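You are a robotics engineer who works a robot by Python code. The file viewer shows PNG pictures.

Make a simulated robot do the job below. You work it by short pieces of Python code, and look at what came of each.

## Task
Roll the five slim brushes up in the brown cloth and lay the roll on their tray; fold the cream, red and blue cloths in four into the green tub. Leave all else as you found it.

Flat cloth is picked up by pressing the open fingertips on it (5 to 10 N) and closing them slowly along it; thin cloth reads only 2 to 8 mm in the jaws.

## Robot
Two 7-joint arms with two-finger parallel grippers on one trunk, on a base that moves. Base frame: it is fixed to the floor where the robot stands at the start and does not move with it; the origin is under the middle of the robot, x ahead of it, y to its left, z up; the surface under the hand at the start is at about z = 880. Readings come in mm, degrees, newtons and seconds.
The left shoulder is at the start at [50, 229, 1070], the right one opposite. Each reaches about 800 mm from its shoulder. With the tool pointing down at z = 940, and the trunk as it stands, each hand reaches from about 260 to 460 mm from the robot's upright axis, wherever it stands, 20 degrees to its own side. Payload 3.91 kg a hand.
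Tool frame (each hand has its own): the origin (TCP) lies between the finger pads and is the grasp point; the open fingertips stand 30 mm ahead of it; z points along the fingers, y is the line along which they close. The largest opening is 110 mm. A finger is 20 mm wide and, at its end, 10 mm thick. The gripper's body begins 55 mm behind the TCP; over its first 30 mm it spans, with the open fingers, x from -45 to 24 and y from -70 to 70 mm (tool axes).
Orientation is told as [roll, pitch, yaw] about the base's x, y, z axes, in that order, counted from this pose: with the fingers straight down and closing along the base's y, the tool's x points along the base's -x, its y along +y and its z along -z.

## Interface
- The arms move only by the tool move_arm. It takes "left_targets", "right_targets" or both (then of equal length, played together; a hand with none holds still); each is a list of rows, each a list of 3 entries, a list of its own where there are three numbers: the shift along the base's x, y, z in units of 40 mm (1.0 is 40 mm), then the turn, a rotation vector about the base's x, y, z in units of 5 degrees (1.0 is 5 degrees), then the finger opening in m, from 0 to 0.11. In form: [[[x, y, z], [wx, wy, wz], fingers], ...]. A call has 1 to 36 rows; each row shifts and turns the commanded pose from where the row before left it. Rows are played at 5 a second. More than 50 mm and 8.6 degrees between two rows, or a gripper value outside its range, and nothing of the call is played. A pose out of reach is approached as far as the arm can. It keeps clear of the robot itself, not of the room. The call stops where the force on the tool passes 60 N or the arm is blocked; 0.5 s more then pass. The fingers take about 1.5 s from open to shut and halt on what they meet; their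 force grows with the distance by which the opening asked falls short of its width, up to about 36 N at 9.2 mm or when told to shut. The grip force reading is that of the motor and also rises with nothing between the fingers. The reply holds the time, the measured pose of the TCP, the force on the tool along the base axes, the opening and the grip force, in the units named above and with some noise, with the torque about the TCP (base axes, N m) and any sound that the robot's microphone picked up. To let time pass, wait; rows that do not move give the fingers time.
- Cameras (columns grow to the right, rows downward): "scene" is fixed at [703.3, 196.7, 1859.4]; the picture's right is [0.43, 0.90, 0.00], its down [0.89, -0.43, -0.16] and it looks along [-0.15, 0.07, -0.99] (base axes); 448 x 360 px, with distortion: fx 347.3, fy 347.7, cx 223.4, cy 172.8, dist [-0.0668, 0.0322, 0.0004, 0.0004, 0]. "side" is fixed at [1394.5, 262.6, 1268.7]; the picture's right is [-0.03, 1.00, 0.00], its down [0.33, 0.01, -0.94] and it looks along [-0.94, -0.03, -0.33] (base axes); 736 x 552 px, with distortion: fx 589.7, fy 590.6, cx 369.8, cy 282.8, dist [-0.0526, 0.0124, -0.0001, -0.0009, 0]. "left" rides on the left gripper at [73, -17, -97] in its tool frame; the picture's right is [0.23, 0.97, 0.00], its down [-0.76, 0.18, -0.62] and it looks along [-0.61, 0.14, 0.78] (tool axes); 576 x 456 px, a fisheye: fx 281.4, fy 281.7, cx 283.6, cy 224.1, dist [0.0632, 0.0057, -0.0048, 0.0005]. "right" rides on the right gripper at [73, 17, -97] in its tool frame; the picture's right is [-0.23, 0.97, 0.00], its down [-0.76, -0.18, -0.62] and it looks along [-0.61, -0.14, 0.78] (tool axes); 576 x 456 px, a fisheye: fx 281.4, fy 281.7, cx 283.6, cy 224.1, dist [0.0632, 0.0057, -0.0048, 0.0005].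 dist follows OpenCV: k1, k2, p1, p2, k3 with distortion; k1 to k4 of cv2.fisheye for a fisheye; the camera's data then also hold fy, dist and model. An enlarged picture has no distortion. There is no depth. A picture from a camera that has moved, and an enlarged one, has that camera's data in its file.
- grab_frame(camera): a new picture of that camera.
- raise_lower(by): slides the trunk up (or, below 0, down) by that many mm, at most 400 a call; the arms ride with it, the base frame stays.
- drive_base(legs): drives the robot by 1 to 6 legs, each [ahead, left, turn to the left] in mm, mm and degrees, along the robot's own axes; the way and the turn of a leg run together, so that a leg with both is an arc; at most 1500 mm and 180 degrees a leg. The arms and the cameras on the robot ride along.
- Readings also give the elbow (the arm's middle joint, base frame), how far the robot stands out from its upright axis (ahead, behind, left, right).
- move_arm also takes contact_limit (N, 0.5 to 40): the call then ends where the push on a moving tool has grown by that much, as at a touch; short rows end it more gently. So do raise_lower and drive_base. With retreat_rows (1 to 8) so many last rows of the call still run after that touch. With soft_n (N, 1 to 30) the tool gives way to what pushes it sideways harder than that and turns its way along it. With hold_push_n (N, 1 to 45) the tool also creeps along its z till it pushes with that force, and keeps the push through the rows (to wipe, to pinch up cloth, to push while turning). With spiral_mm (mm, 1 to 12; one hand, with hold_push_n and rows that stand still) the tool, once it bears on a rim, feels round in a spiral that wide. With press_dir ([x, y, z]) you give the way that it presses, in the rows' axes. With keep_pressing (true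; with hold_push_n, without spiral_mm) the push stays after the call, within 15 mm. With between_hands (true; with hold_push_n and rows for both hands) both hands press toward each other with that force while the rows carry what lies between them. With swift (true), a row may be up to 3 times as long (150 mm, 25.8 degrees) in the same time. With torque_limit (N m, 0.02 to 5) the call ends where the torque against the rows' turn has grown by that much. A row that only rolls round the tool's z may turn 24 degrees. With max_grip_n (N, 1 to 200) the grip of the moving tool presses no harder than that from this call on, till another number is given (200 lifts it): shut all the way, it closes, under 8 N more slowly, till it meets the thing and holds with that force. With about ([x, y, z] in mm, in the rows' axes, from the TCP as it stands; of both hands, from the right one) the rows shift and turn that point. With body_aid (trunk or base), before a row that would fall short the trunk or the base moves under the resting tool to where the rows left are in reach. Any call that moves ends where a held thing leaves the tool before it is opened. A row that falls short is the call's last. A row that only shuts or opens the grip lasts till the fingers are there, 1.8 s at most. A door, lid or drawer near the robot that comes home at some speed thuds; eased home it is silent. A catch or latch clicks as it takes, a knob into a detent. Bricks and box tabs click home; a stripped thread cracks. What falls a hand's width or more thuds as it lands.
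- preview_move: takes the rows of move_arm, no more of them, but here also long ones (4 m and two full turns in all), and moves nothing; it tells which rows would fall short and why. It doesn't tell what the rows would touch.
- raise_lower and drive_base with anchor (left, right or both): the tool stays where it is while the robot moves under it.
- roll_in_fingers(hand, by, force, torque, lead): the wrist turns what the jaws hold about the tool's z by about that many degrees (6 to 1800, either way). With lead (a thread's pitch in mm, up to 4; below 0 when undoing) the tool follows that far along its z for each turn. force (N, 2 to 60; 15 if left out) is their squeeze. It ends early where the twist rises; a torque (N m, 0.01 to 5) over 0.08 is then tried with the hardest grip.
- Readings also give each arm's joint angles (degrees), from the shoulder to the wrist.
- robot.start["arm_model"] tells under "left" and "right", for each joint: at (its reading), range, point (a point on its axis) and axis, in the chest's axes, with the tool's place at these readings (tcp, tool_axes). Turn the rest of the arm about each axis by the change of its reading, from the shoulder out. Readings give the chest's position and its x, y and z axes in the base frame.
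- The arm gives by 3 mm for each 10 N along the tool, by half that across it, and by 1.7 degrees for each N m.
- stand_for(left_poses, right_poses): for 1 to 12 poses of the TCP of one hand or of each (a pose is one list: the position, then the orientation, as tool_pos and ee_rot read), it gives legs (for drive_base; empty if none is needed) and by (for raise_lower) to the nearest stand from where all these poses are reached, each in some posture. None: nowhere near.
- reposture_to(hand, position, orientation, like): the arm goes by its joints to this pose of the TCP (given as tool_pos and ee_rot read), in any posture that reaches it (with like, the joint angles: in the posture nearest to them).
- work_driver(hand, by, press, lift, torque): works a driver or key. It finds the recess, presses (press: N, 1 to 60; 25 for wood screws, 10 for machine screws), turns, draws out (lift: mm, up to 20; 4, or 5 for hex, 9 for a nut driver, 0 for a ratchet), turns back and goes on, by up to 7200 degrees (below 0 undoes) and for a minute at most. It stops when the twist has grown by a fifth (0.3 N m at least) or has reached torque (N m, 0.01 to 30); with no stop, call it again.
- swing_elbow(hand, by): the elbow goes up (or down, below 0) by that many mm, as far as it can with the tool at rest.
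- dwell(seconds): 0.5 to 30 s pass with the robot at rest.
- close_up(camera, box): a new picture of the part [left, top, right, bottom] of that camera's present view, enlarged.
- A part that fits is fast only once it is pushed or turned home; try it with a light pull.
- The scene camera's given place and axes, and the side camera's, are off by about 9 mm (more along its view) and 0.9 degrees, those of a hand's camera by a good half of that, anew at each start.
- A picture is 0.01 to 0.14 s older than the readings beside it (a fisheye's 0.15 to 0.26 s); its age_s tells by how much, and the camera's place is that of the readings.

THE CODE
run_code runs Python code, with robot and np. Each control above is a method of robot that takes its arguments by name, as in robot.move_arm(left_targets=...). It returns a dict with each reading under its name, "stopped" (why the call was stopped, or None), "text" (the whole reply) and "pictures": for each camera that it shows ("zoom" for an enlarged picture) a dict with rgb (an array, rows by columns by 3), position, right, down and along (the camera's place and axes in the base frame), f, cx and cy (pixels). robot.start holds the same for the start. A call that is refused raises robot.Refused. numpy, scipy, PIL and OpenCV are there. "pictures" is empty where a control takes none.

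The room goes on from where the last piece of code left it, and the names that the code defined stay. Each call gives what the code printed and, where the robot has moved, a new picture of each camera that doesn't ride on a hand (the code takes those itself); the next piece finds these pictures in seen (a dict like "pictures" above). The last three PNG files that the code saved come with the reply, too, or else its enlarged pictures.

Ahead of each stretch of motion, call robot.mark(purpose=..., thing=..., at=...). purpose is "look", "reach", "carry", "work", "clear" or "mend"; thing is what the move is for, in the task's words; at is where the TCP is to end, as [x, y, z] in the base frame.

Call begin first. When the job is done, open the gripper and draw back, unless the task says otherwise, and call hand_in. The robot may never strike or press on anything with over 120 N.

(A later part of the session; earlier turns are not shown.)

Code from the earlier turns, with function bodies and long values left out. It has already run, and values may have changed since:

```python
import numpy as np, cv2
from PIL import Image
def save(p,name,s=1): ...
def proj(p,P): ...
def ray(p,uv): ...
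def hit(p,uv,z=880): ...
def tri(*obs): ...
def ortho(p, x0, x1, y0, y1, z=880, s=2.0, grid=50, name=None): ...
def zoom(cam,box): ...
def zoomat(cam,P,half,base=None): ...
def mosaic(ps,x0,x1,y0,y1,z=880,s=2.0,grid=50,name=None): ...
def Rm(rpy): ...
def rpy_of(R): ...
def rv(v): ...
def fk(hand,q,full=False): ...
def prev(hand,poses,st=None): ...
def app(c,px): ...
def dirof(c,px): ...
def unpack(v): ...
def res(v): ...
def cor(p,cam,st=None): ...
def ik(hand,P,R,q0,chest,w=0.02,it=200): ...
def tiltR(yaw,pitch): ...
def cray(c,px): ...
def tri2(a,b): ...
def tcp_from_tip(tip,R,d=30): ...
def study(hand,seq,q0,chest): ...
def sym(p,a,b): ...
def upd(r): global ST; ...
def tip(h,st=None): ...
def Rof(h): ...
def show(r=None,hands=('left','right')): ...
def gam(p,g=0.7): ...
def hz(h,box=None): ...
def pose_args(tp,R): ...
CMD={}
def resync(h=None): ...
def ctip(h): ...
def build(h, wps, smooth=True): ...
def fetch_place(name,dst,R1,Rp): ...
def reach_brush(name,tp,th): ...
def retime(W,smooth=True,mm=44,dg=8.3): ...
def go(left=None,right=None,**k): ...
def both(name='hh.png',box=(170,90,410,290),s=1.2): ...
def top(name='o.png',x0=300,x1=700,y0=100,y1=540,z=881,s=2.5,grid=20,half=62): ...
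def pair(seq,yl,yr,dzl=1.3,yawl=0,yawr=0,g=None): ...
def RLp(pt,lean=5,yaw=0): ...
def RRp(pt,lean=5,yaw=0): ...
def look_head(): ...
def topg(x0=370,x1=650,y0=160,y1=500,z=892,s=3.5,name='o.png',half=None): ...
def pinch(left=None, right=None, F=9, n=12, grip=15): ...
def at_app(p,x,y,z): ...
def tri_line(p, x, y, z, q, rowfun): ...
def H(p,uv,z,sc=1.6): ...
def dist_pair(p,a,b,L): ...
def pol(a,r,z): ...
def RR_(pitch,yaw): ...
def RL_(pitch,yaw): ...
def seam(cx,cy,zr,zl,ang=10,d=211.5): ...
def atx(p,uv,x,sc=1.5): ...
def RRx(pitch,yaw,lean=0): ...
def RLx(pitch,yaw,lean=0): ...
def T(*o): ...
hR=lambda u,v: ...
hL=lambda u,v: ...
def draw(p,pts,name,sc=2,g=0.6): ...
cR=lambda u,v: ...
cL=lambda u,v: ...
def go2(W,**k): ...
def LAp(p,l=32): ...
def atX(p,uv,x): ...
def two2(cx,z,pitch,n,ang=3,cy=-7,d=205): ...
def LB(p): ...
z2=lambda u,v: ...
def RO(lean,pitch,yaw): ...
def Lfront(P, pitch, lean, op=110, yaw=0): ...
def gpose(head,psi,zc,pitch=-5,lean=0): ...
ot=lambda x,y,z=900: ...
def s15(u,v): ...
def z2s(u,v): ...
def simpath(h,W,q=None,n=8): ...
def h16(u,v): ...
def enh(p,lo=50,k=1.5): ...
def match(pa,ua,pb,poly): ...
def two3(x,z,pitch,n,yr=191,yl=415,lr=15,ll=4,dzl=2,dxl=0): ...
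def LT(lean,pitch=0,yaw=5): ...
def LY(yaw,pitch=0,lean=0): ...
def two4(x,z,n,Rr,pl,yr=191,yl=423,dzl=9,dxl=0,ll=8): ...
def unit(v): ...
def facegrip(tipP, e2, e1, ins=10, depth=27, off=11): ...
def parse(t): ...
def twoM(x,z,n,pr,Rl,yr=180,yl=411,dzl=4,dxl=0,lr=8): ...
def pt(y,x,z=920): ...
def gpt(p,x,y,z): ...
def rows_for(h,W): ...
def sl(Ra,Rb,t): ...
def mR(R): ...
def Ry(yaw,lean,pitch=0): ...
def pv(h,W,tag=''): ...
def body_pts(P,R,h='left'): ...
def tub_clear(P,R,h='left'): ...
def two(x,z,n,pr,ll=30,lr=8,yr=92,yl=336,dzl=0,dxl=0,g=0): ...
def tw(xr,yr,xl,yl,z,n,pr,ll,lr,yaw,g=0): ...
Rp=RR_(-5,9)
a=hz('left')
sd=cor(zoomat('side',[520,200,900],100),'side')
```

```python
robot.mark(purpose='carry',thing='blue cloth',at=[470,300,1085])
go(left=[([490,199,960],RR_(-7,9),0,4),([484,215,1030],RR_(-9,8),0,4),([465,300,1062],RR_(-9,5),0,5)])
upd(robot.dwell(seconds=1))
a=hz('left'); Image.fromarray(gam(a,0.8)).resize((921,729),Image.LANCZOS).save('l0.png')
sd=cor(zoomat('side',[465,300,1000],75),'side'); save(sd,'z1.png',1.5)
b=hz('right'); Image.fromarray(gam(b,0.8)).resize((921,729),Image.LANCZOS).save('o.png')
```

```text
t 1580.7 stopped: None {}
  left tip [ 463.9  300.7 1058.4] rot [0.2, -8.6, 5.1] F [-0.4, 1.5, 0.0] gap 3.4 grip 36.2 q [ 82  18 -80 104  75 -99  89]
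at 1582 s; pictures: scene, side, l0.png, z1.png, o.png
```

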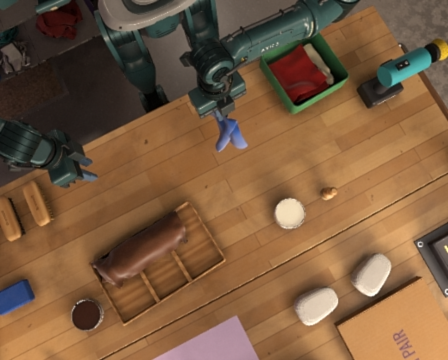

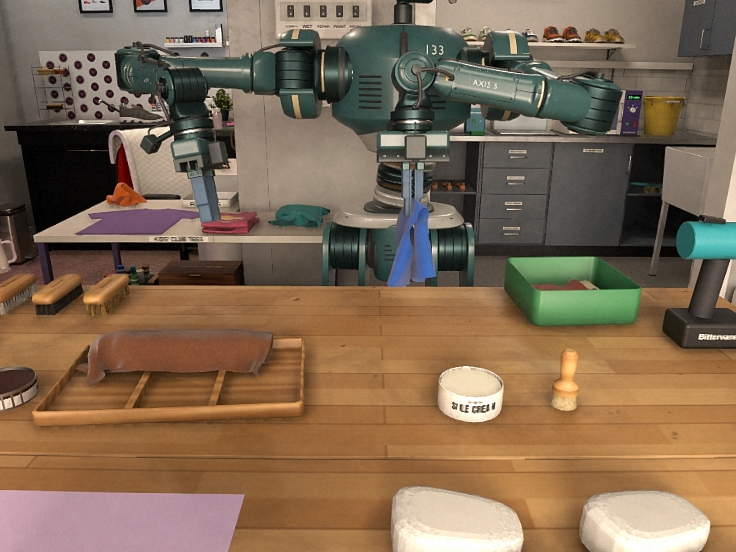

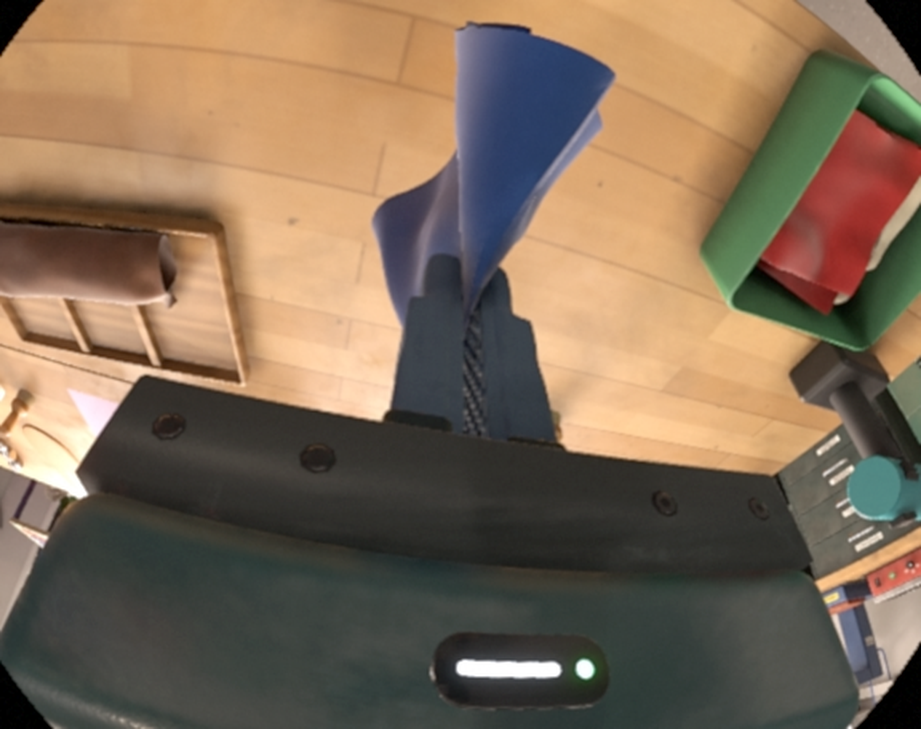

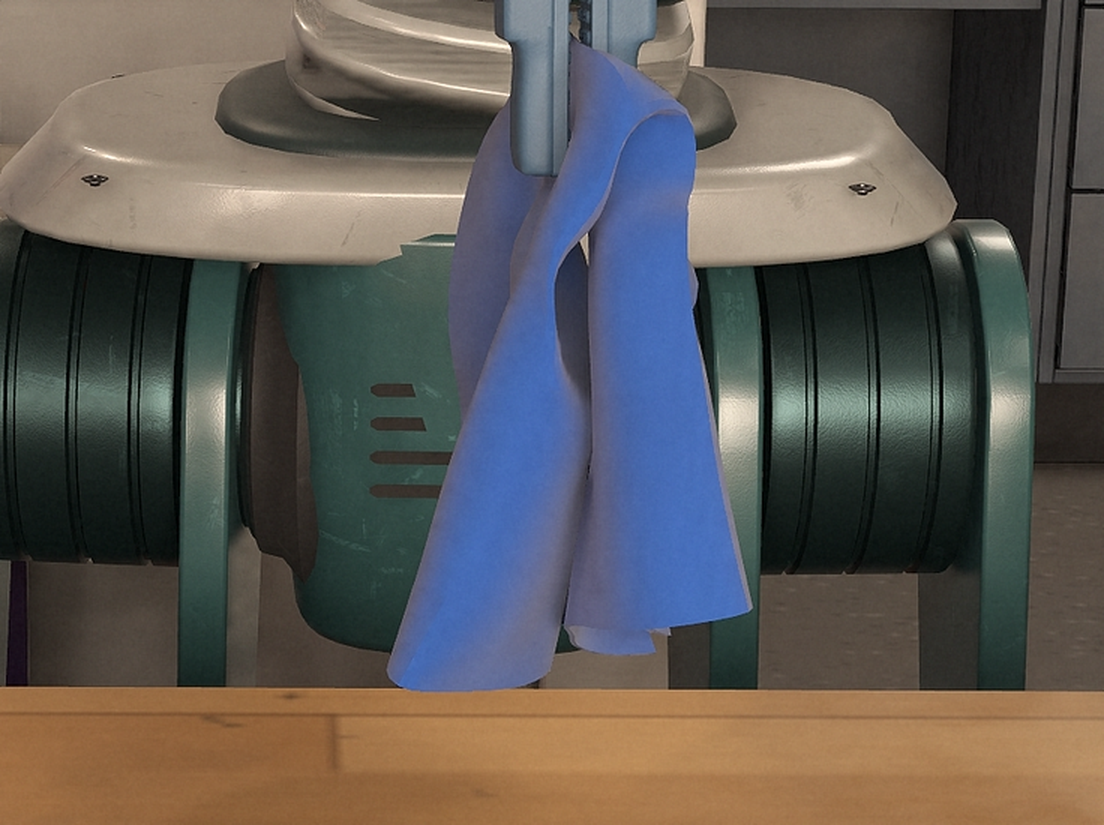

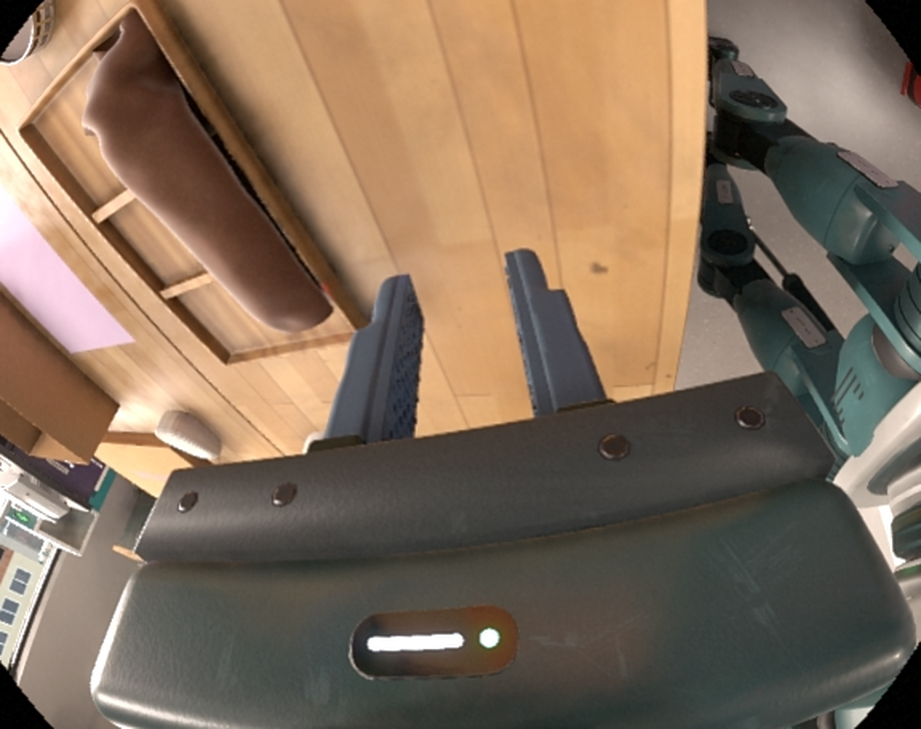

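```python
pS=cor(zoomat('scene',[465,300,1000],32),'scene'); Image.fromarray(gam(pS,0.8)).resize((896,720),Image.LANCZOS).save('o.png')
a=hz('left',(210,0,410,210)); Image.fromarray(gam(a,0.65)).resize((int(a['rgb'].shape[1]*1.6),int(a['rgb'].shape[0]*1.6)),Image.LANCZOS).save('l0.png')
```

```text
at 1582 s; pictures: o.png, l0.png
```

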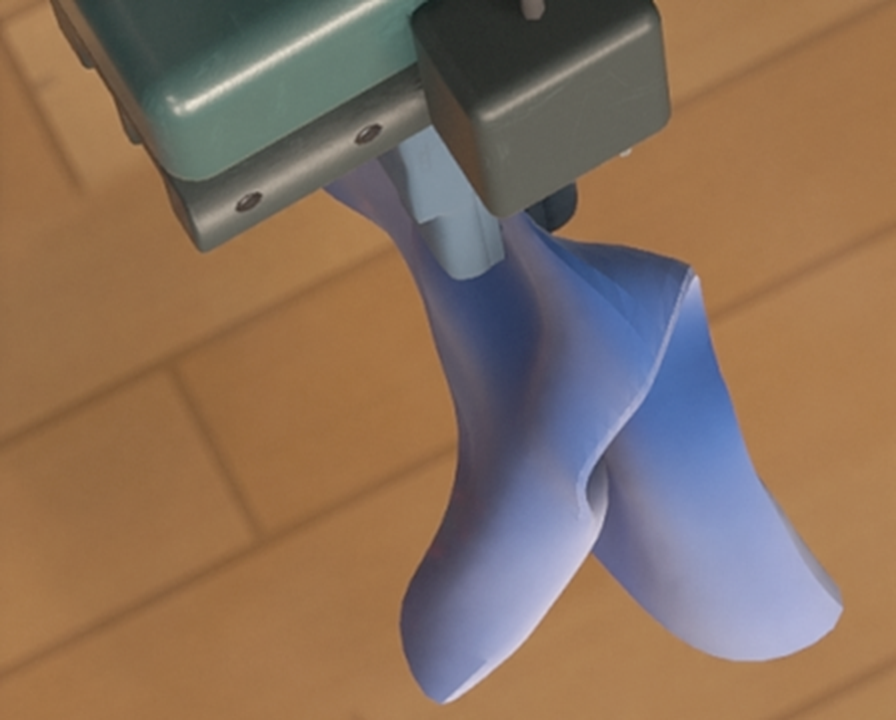

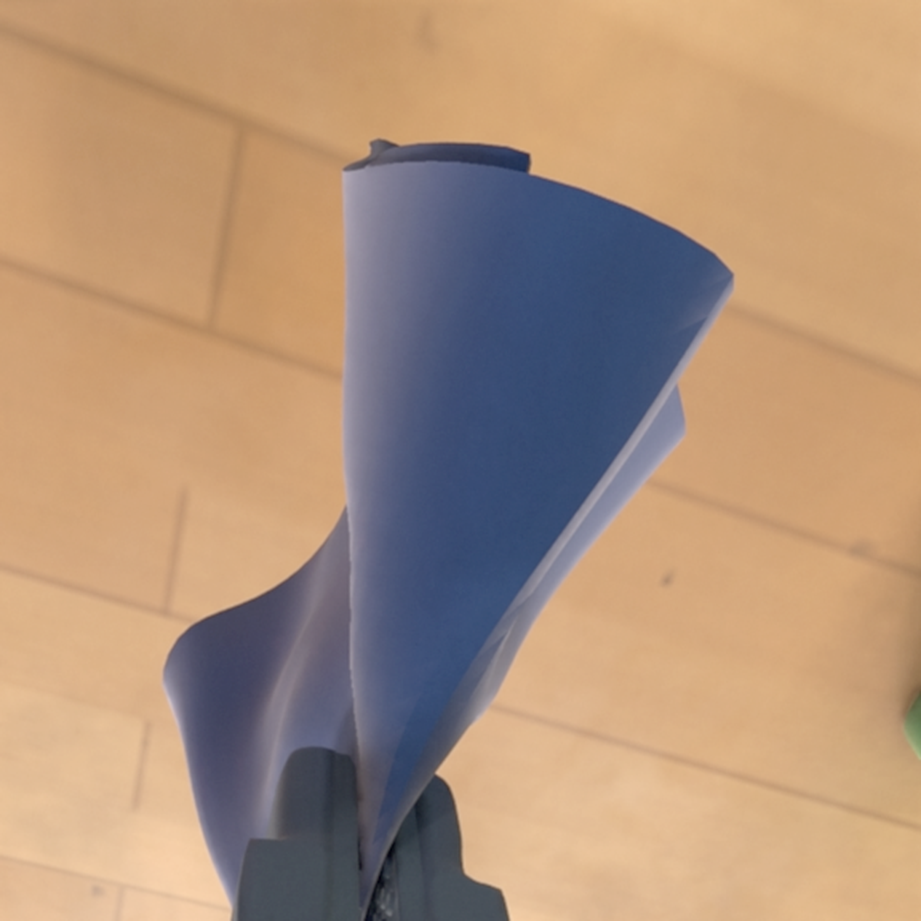

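```python
WL=[([455,318,1005],LT(10,-7,5),0,3),([443,352,968],LT(26,-4,5),0,3),([433,382,942],LT(40,-2,5),0,3)]
print([tub_clear(w[0],w[1]) for w in WL])
simpath('left',[(w[0],w[1]) for w in WL])
robot.mark(purpose='carry',thing='blue cloth',at=[400,650,955])
go(left=WL)
p=topg(320,540,230,470,890,3.4)
sd=cor(zoomat('side',[430,340,920],70),'side'); save(sd,'z1.png',1.5)
a=hz('left'); Image.fromarray(gam(a,0.8)).resize((921,729),Image.LANCZOS).save('l0.png')
```

```text
[(np.float64(156.9), np.float64(1072.5)), (np.float64(77.4), np.float64(1011.0)), (np.float64(14.4), np.float64(960.1))]
[ 455  318 1005] [ 83.  29. -92. 111.  76. -77.  89.] 0.0 0.0 elbow [ 366.  648. 1239.]
[443 352 968] [ 62.  45. -78. 116.  72. -65.  75.] 0.0 0.0 elbow [ 296.  721. 1167.]
[433 382 942] [ 43.  54. -65. 114.  82. -53.  53.] 0.0 0.0 elbow [ 227.  757. 1133.]
t 1584.0 stopped: None {}
  left tip [432.8 383.3 939.1] rot [-39.7, -1.4, 6.2] F [-1.5, 2.3, 0.0] gap 3.4 grip 35.5 q [ 50  56 -74 114  84 -48  53]
at 1584 s; pictures: scene, side, o.png, z1.png, l0.png
```

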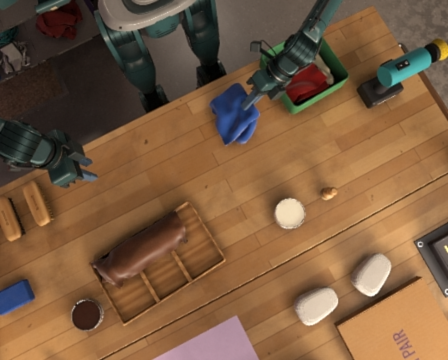

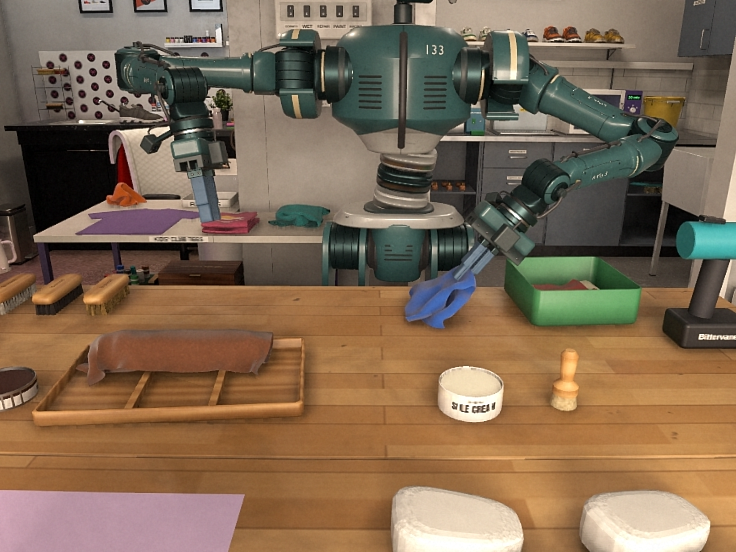

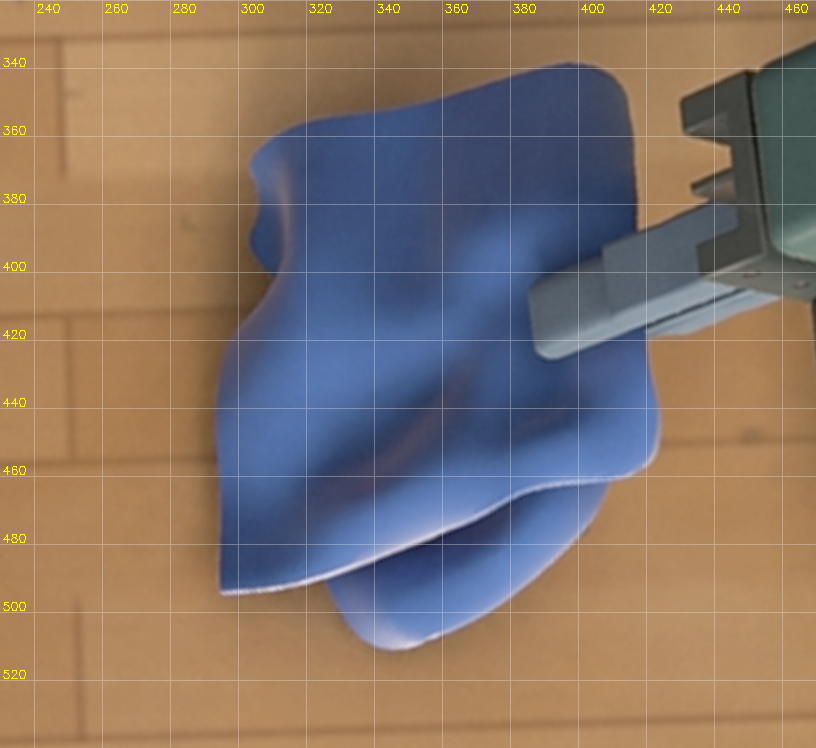

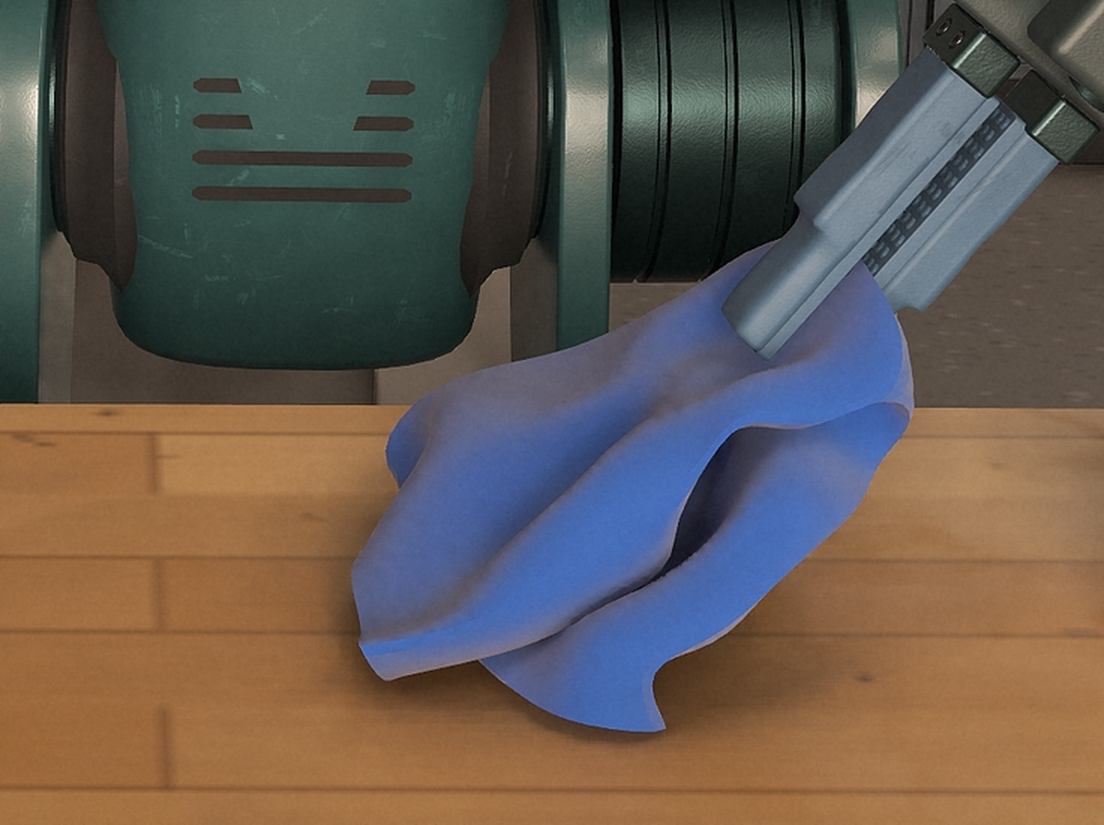

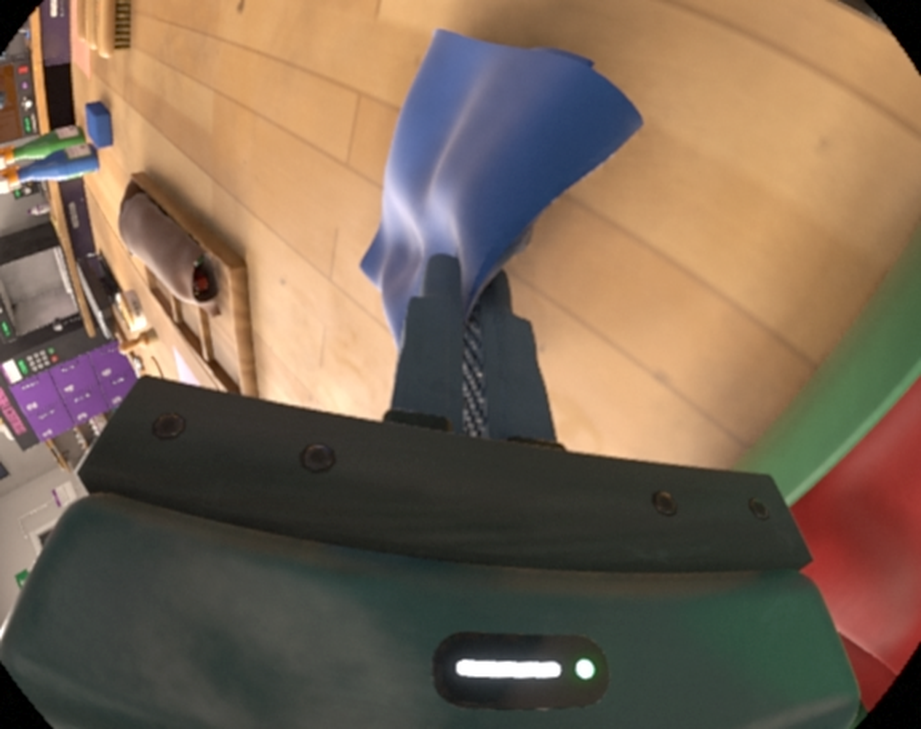

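```python
resync('left'); CMD['left'][2]=0
WL=[([425,420,962],LT(38,-2,5),0,3),([417,465,978],LT(36,-2,5),0,3),([413,510,981],LT(36,-2,5),0,3),([409,555,976],LT(38,-1,5),0,3),([407,582,968],LT(39,0,5),0,2)]
print([tub_clear(w[0],w[1]) for w in WL])
go(left=WL)
p=topg(280,520,440,700,930,3.4)
sd=cor(zoomat('side',[410,560,945],70),'side'); save(sd,'z1.png',1.5)
a=hz('left'); Image.fromarray(gam(a,0.8)).resize((921,729),Image.LANCZOS).save('l0.png')
```

```text
[(np.float64(37.9), np.float64(983.9)), (np.float64(57.7), np.float64(1003.7)), (np.float64(60.7), np.float64(1006.7)), (np.float64(52.3), np.float64(998.3)), (np.float64(43.3), np.float64(988.7))]
t 1587.3 stopped: None {}
  left tip [407.4 581.6 967.3] rot [-39.0, 0.0, 5.2] F [-1.9, 2.1, -0.1] gap 3.4 grip 36.6 q [ 44  83 -66 108 119 -56  12]
at 1588 s; pictures: scene, side, o.png, z1.png, l0.png
```

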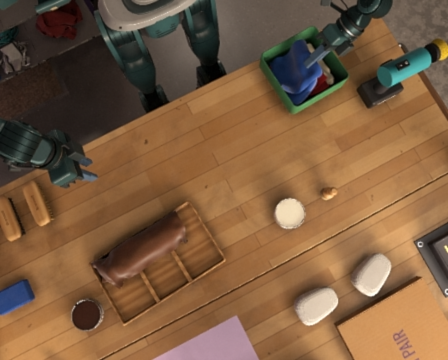

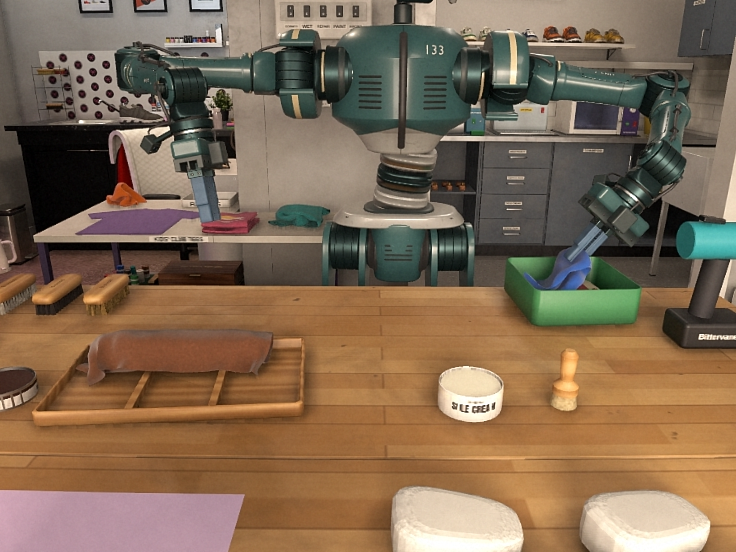

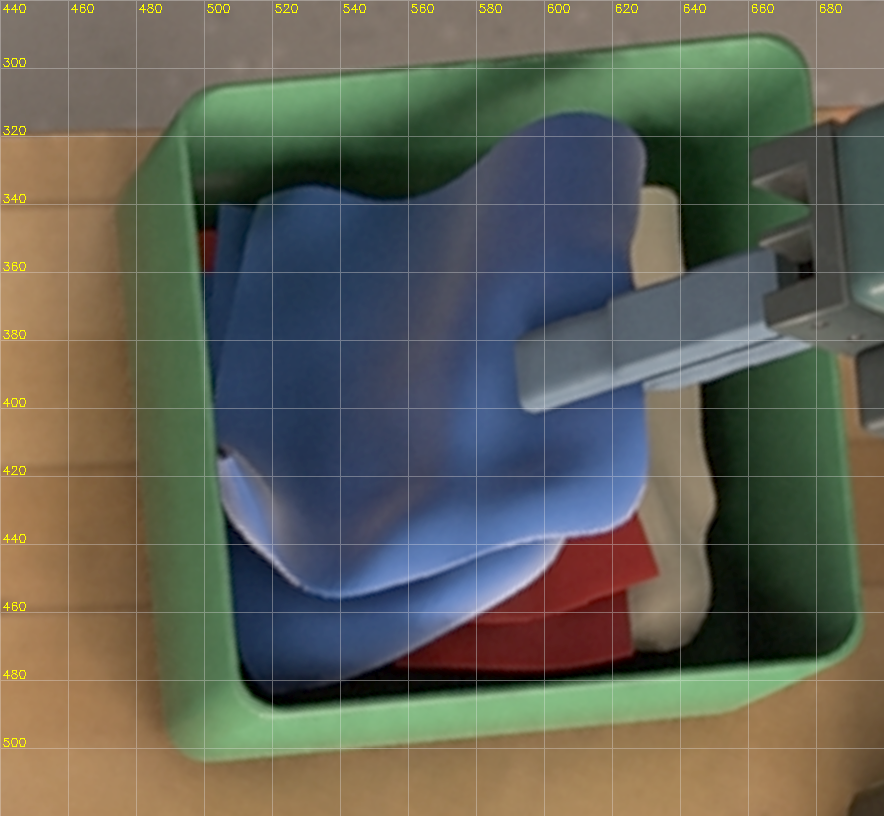

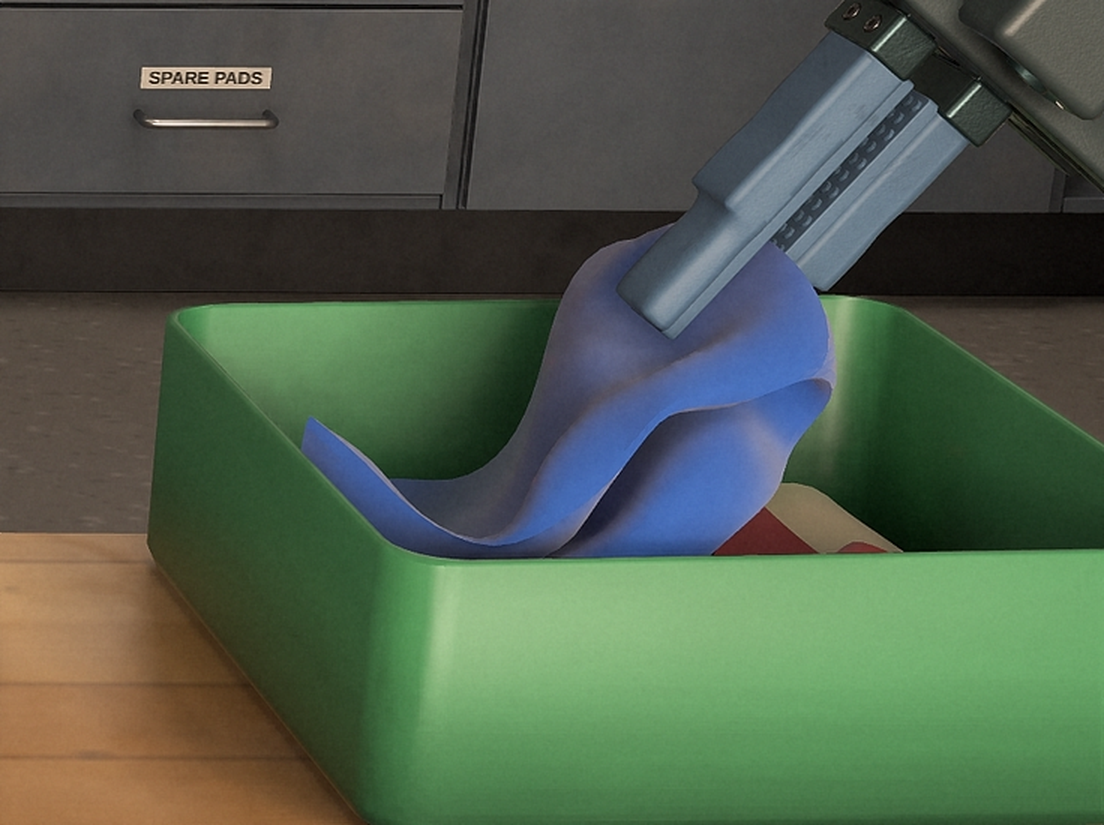

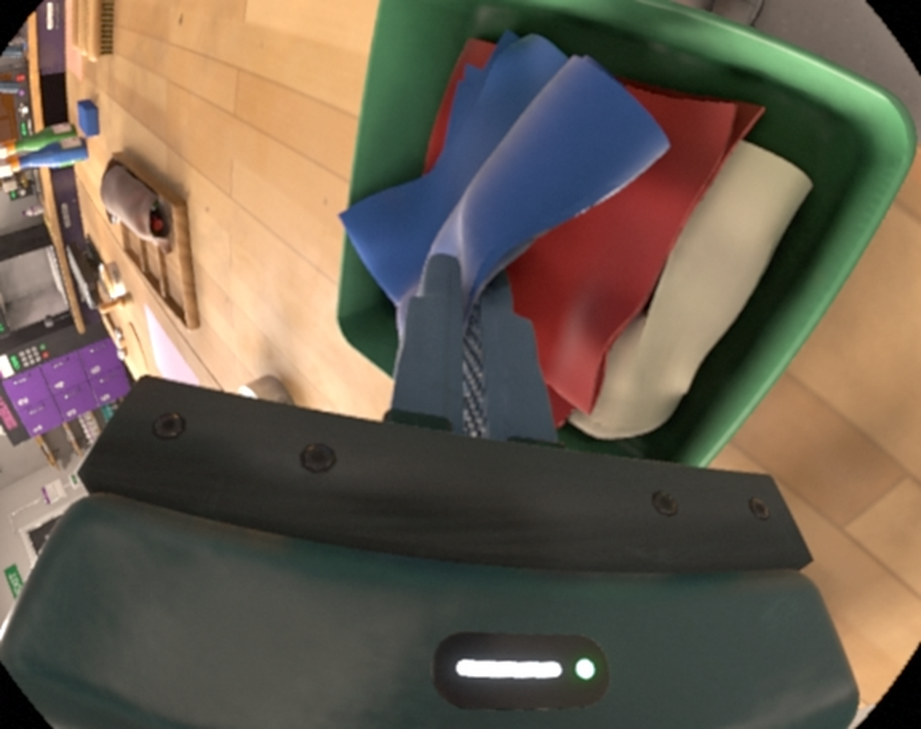

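```python
WL=[([403,610,955],LT(38,0,5),0,3),([399,632,940],LT(34,0,5),0,3)]
print([tub_clear(w[0],w[1]) for w in WL])
go(left=WL,contact_limit=6)
p=topg(280,520,470,730,925,3.4)
sd=cor(zoomat('side',[400,600,945],70),'side'); save(sd,'z1.png',1.5)
a=hz('left',(170,0,490,290)); Image.fromarray(gam(a,0.8)).resize((int(a['rgb'].shape[1]*1.6),int(a['rgb'].shape[0]*1.6)),Image.LANCZOS).save('l0.png')
```

```text
[(np.float64(46.4), np.float64(977.7)), (np.float64(51.0), np.float64(970.2))]
t 1590.3 stopped: None {}
  left tip [398.7 632.  939.1] rot [-34.0, 0.0, 4.8] F [-1.7, 2.1, -0.2] gap 3.4 grip 35.9 q [ 42  85 -67 103 118 -58   6]
at 1590 s; pictures: scene, side, o.png, z1.png, l0.png
```

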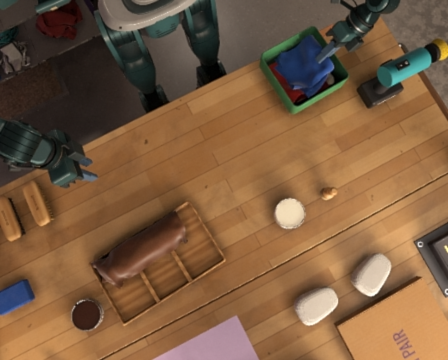

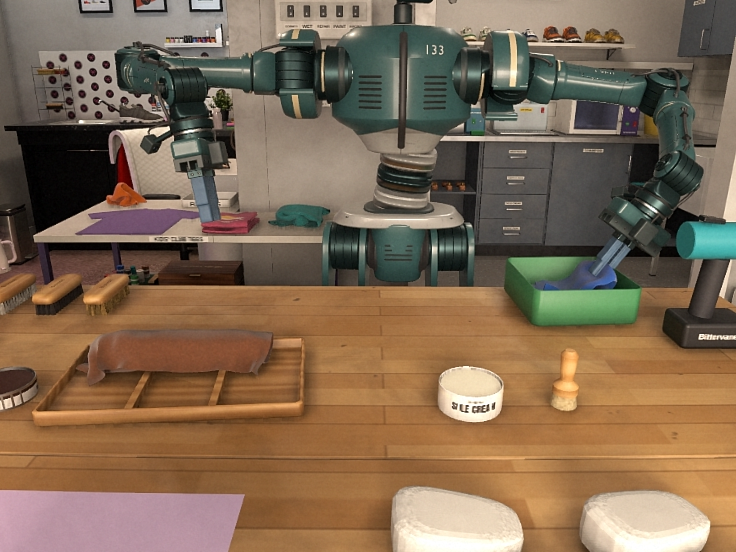

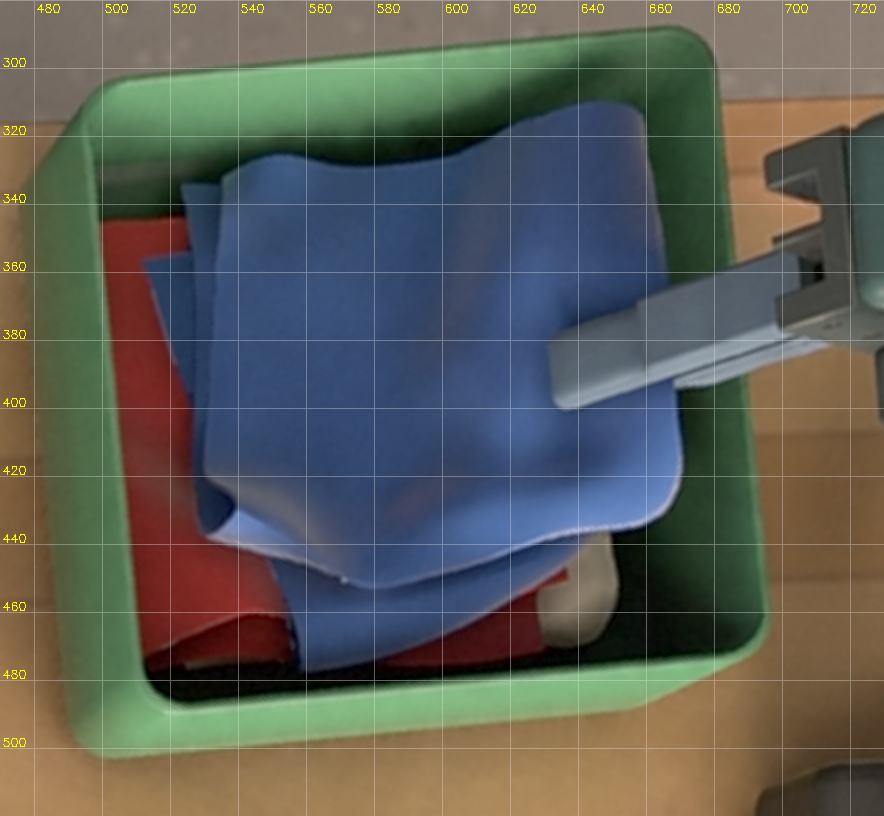

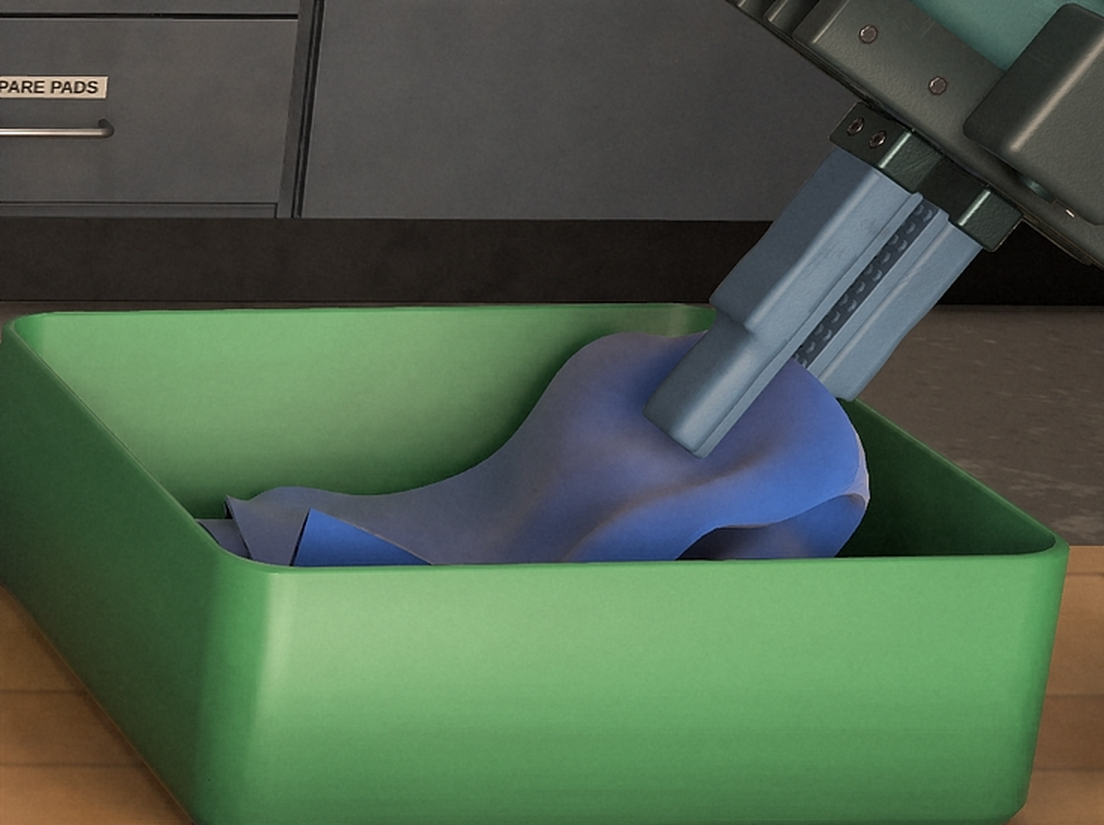

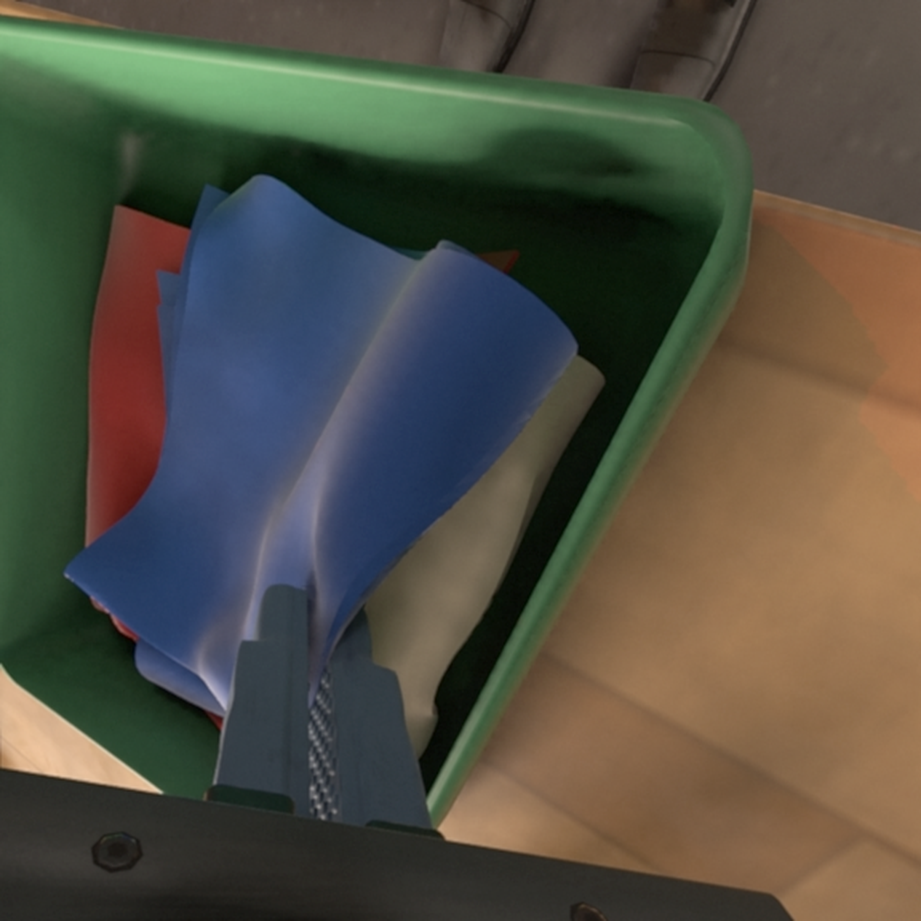

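```python
pS=cor(zoomat('scene',[430,545,925],24),'scene'); Image.fromarray(gam(pS,0.6)).resize((896,720),Image.LANCZOS).save('o.png')
print('corner',T((a,h16(65,573)),(sd,s15(310,510))))
print(np.array(gpt(pS,*T((a,h16(65,573)),(sd,s15(310,510)))[0]))*2)
pl=[s15(*u) for u in [(310,510),(370,535),(430,563)]]
for u in [(95,600),(130,635)]: print('far edge',match(a,h16(*u),sd,pl))
a2=hz('left',(180,150,280,250)); Image.fromarray(gam(a2,0.7)).resize((int(a2['rgb'].shape[1]*1.6),int(a2['rgb'].shape[0]*1.6)),Image.LANCZOS).save('l0.png')
```

```text
corner (array([435.4, 536.2, 935.8]), [1.8, 1.8])
[499.5 319.7]
far edge (array([440.9, 549.8, 932. ]), 0.1, array([408., 577.]))
far edge (array([448.1, 560.9, 928.2]), 2.6, array([459., 601.]))
at 1590 s; pictures: o.png, l0.png
```

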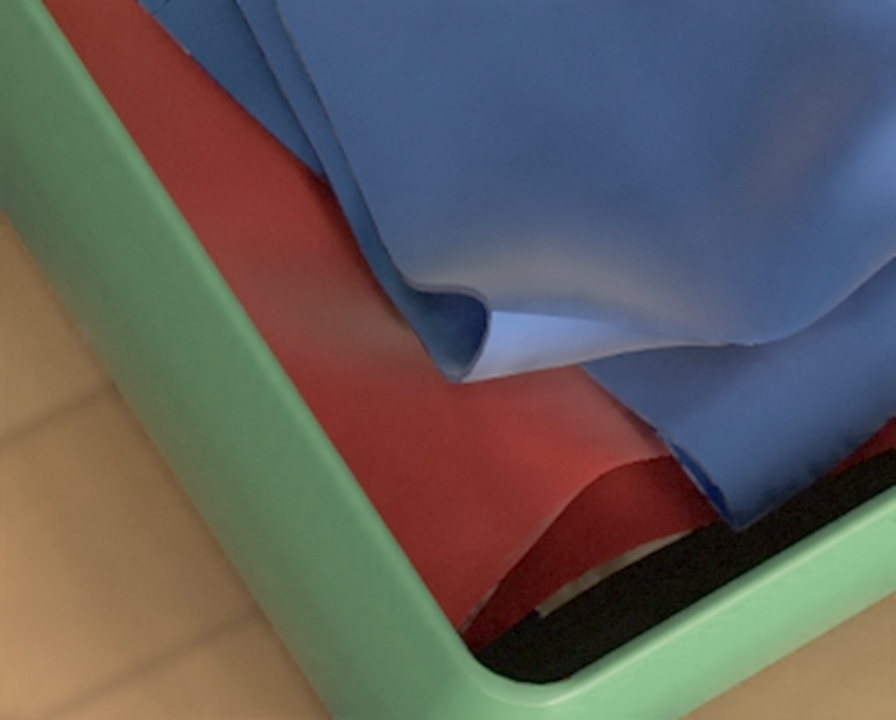

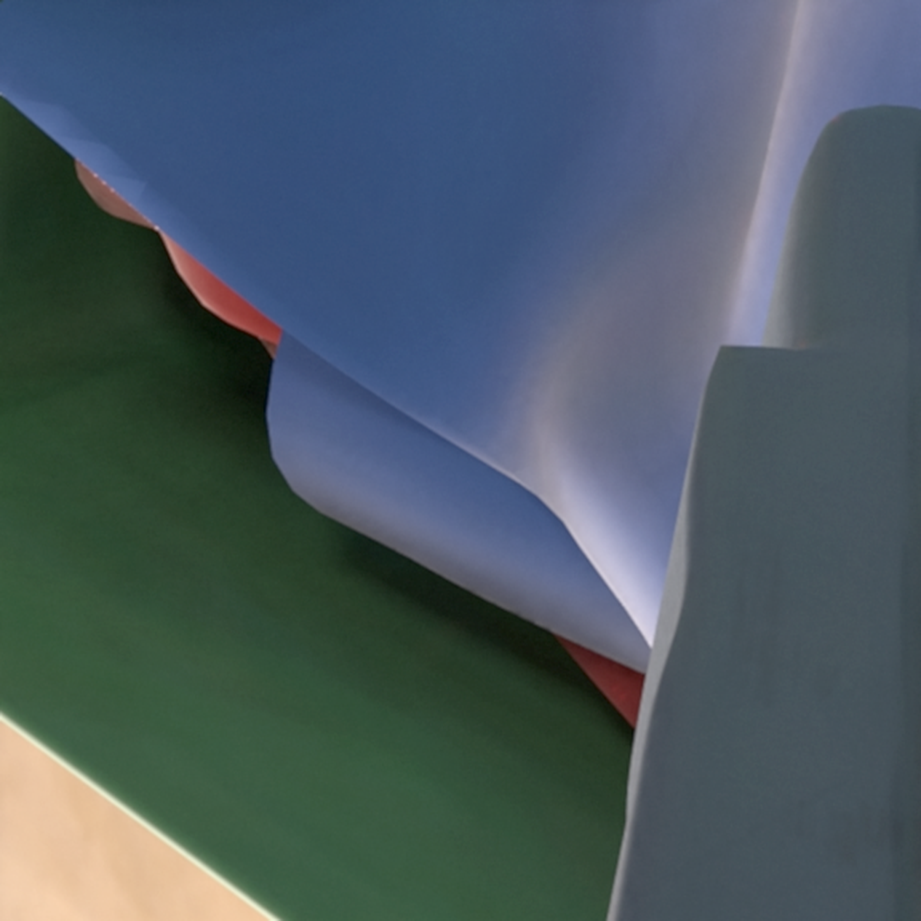

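```python
robot.mark(purpose='clear',thing='blue cloth',at=[410,660,1020])
go(left=[([398.5,634,935],LT(32,0,5),0,1),(None,None,14,3)],smooth=False,check=False)
WL=[([397,648,957],LT(30,0,5),16,3),([398,662,985],LT(24,-2,0),18,2),([410,655,1020],LT(14,-5,-15),26,3)]
print([tub_clear(w[0],w[1]) for w in WL])
go(left=WL)
p=topg(280,520,470,730,920,3.4)
sd=cor(zoomat('side',[400,600,945],70),'side'); save(sd,'z1.png',1.5)
a=hz('left'); Image.fromarray(gam(a,0.8)).resize((921,729),Image.LANCZOS).save('l0.png')
```

```text
t 1592.0 stopped: None {}
  left tip [398.5 633.8 934.8] rot [-32.2, 0.1, 4.8] F [-1.6, 2.0, 0.0] gap 13.9 grip 0.1 q [ 42  85 -67 103 115 -58   8]
[(np.float64(76.5), np.float64(994.6)), (np.float64(111.5), np.float64(1032.5)), (np.float64(148.7), np.float64(1082.5))]
t 1594.2 stopped: None {}
  left tip [ 410.3  654.2 1019.9] rot [-13.9, -4.7, -14.1] F [-1.4, 2.1, -0.1] gap 26.5 grip 0.0 q [ 52  85 -57 112  98 -79  10]
at 1594 s; pictures: scene, side, o.png, z1.png, l0.png
```

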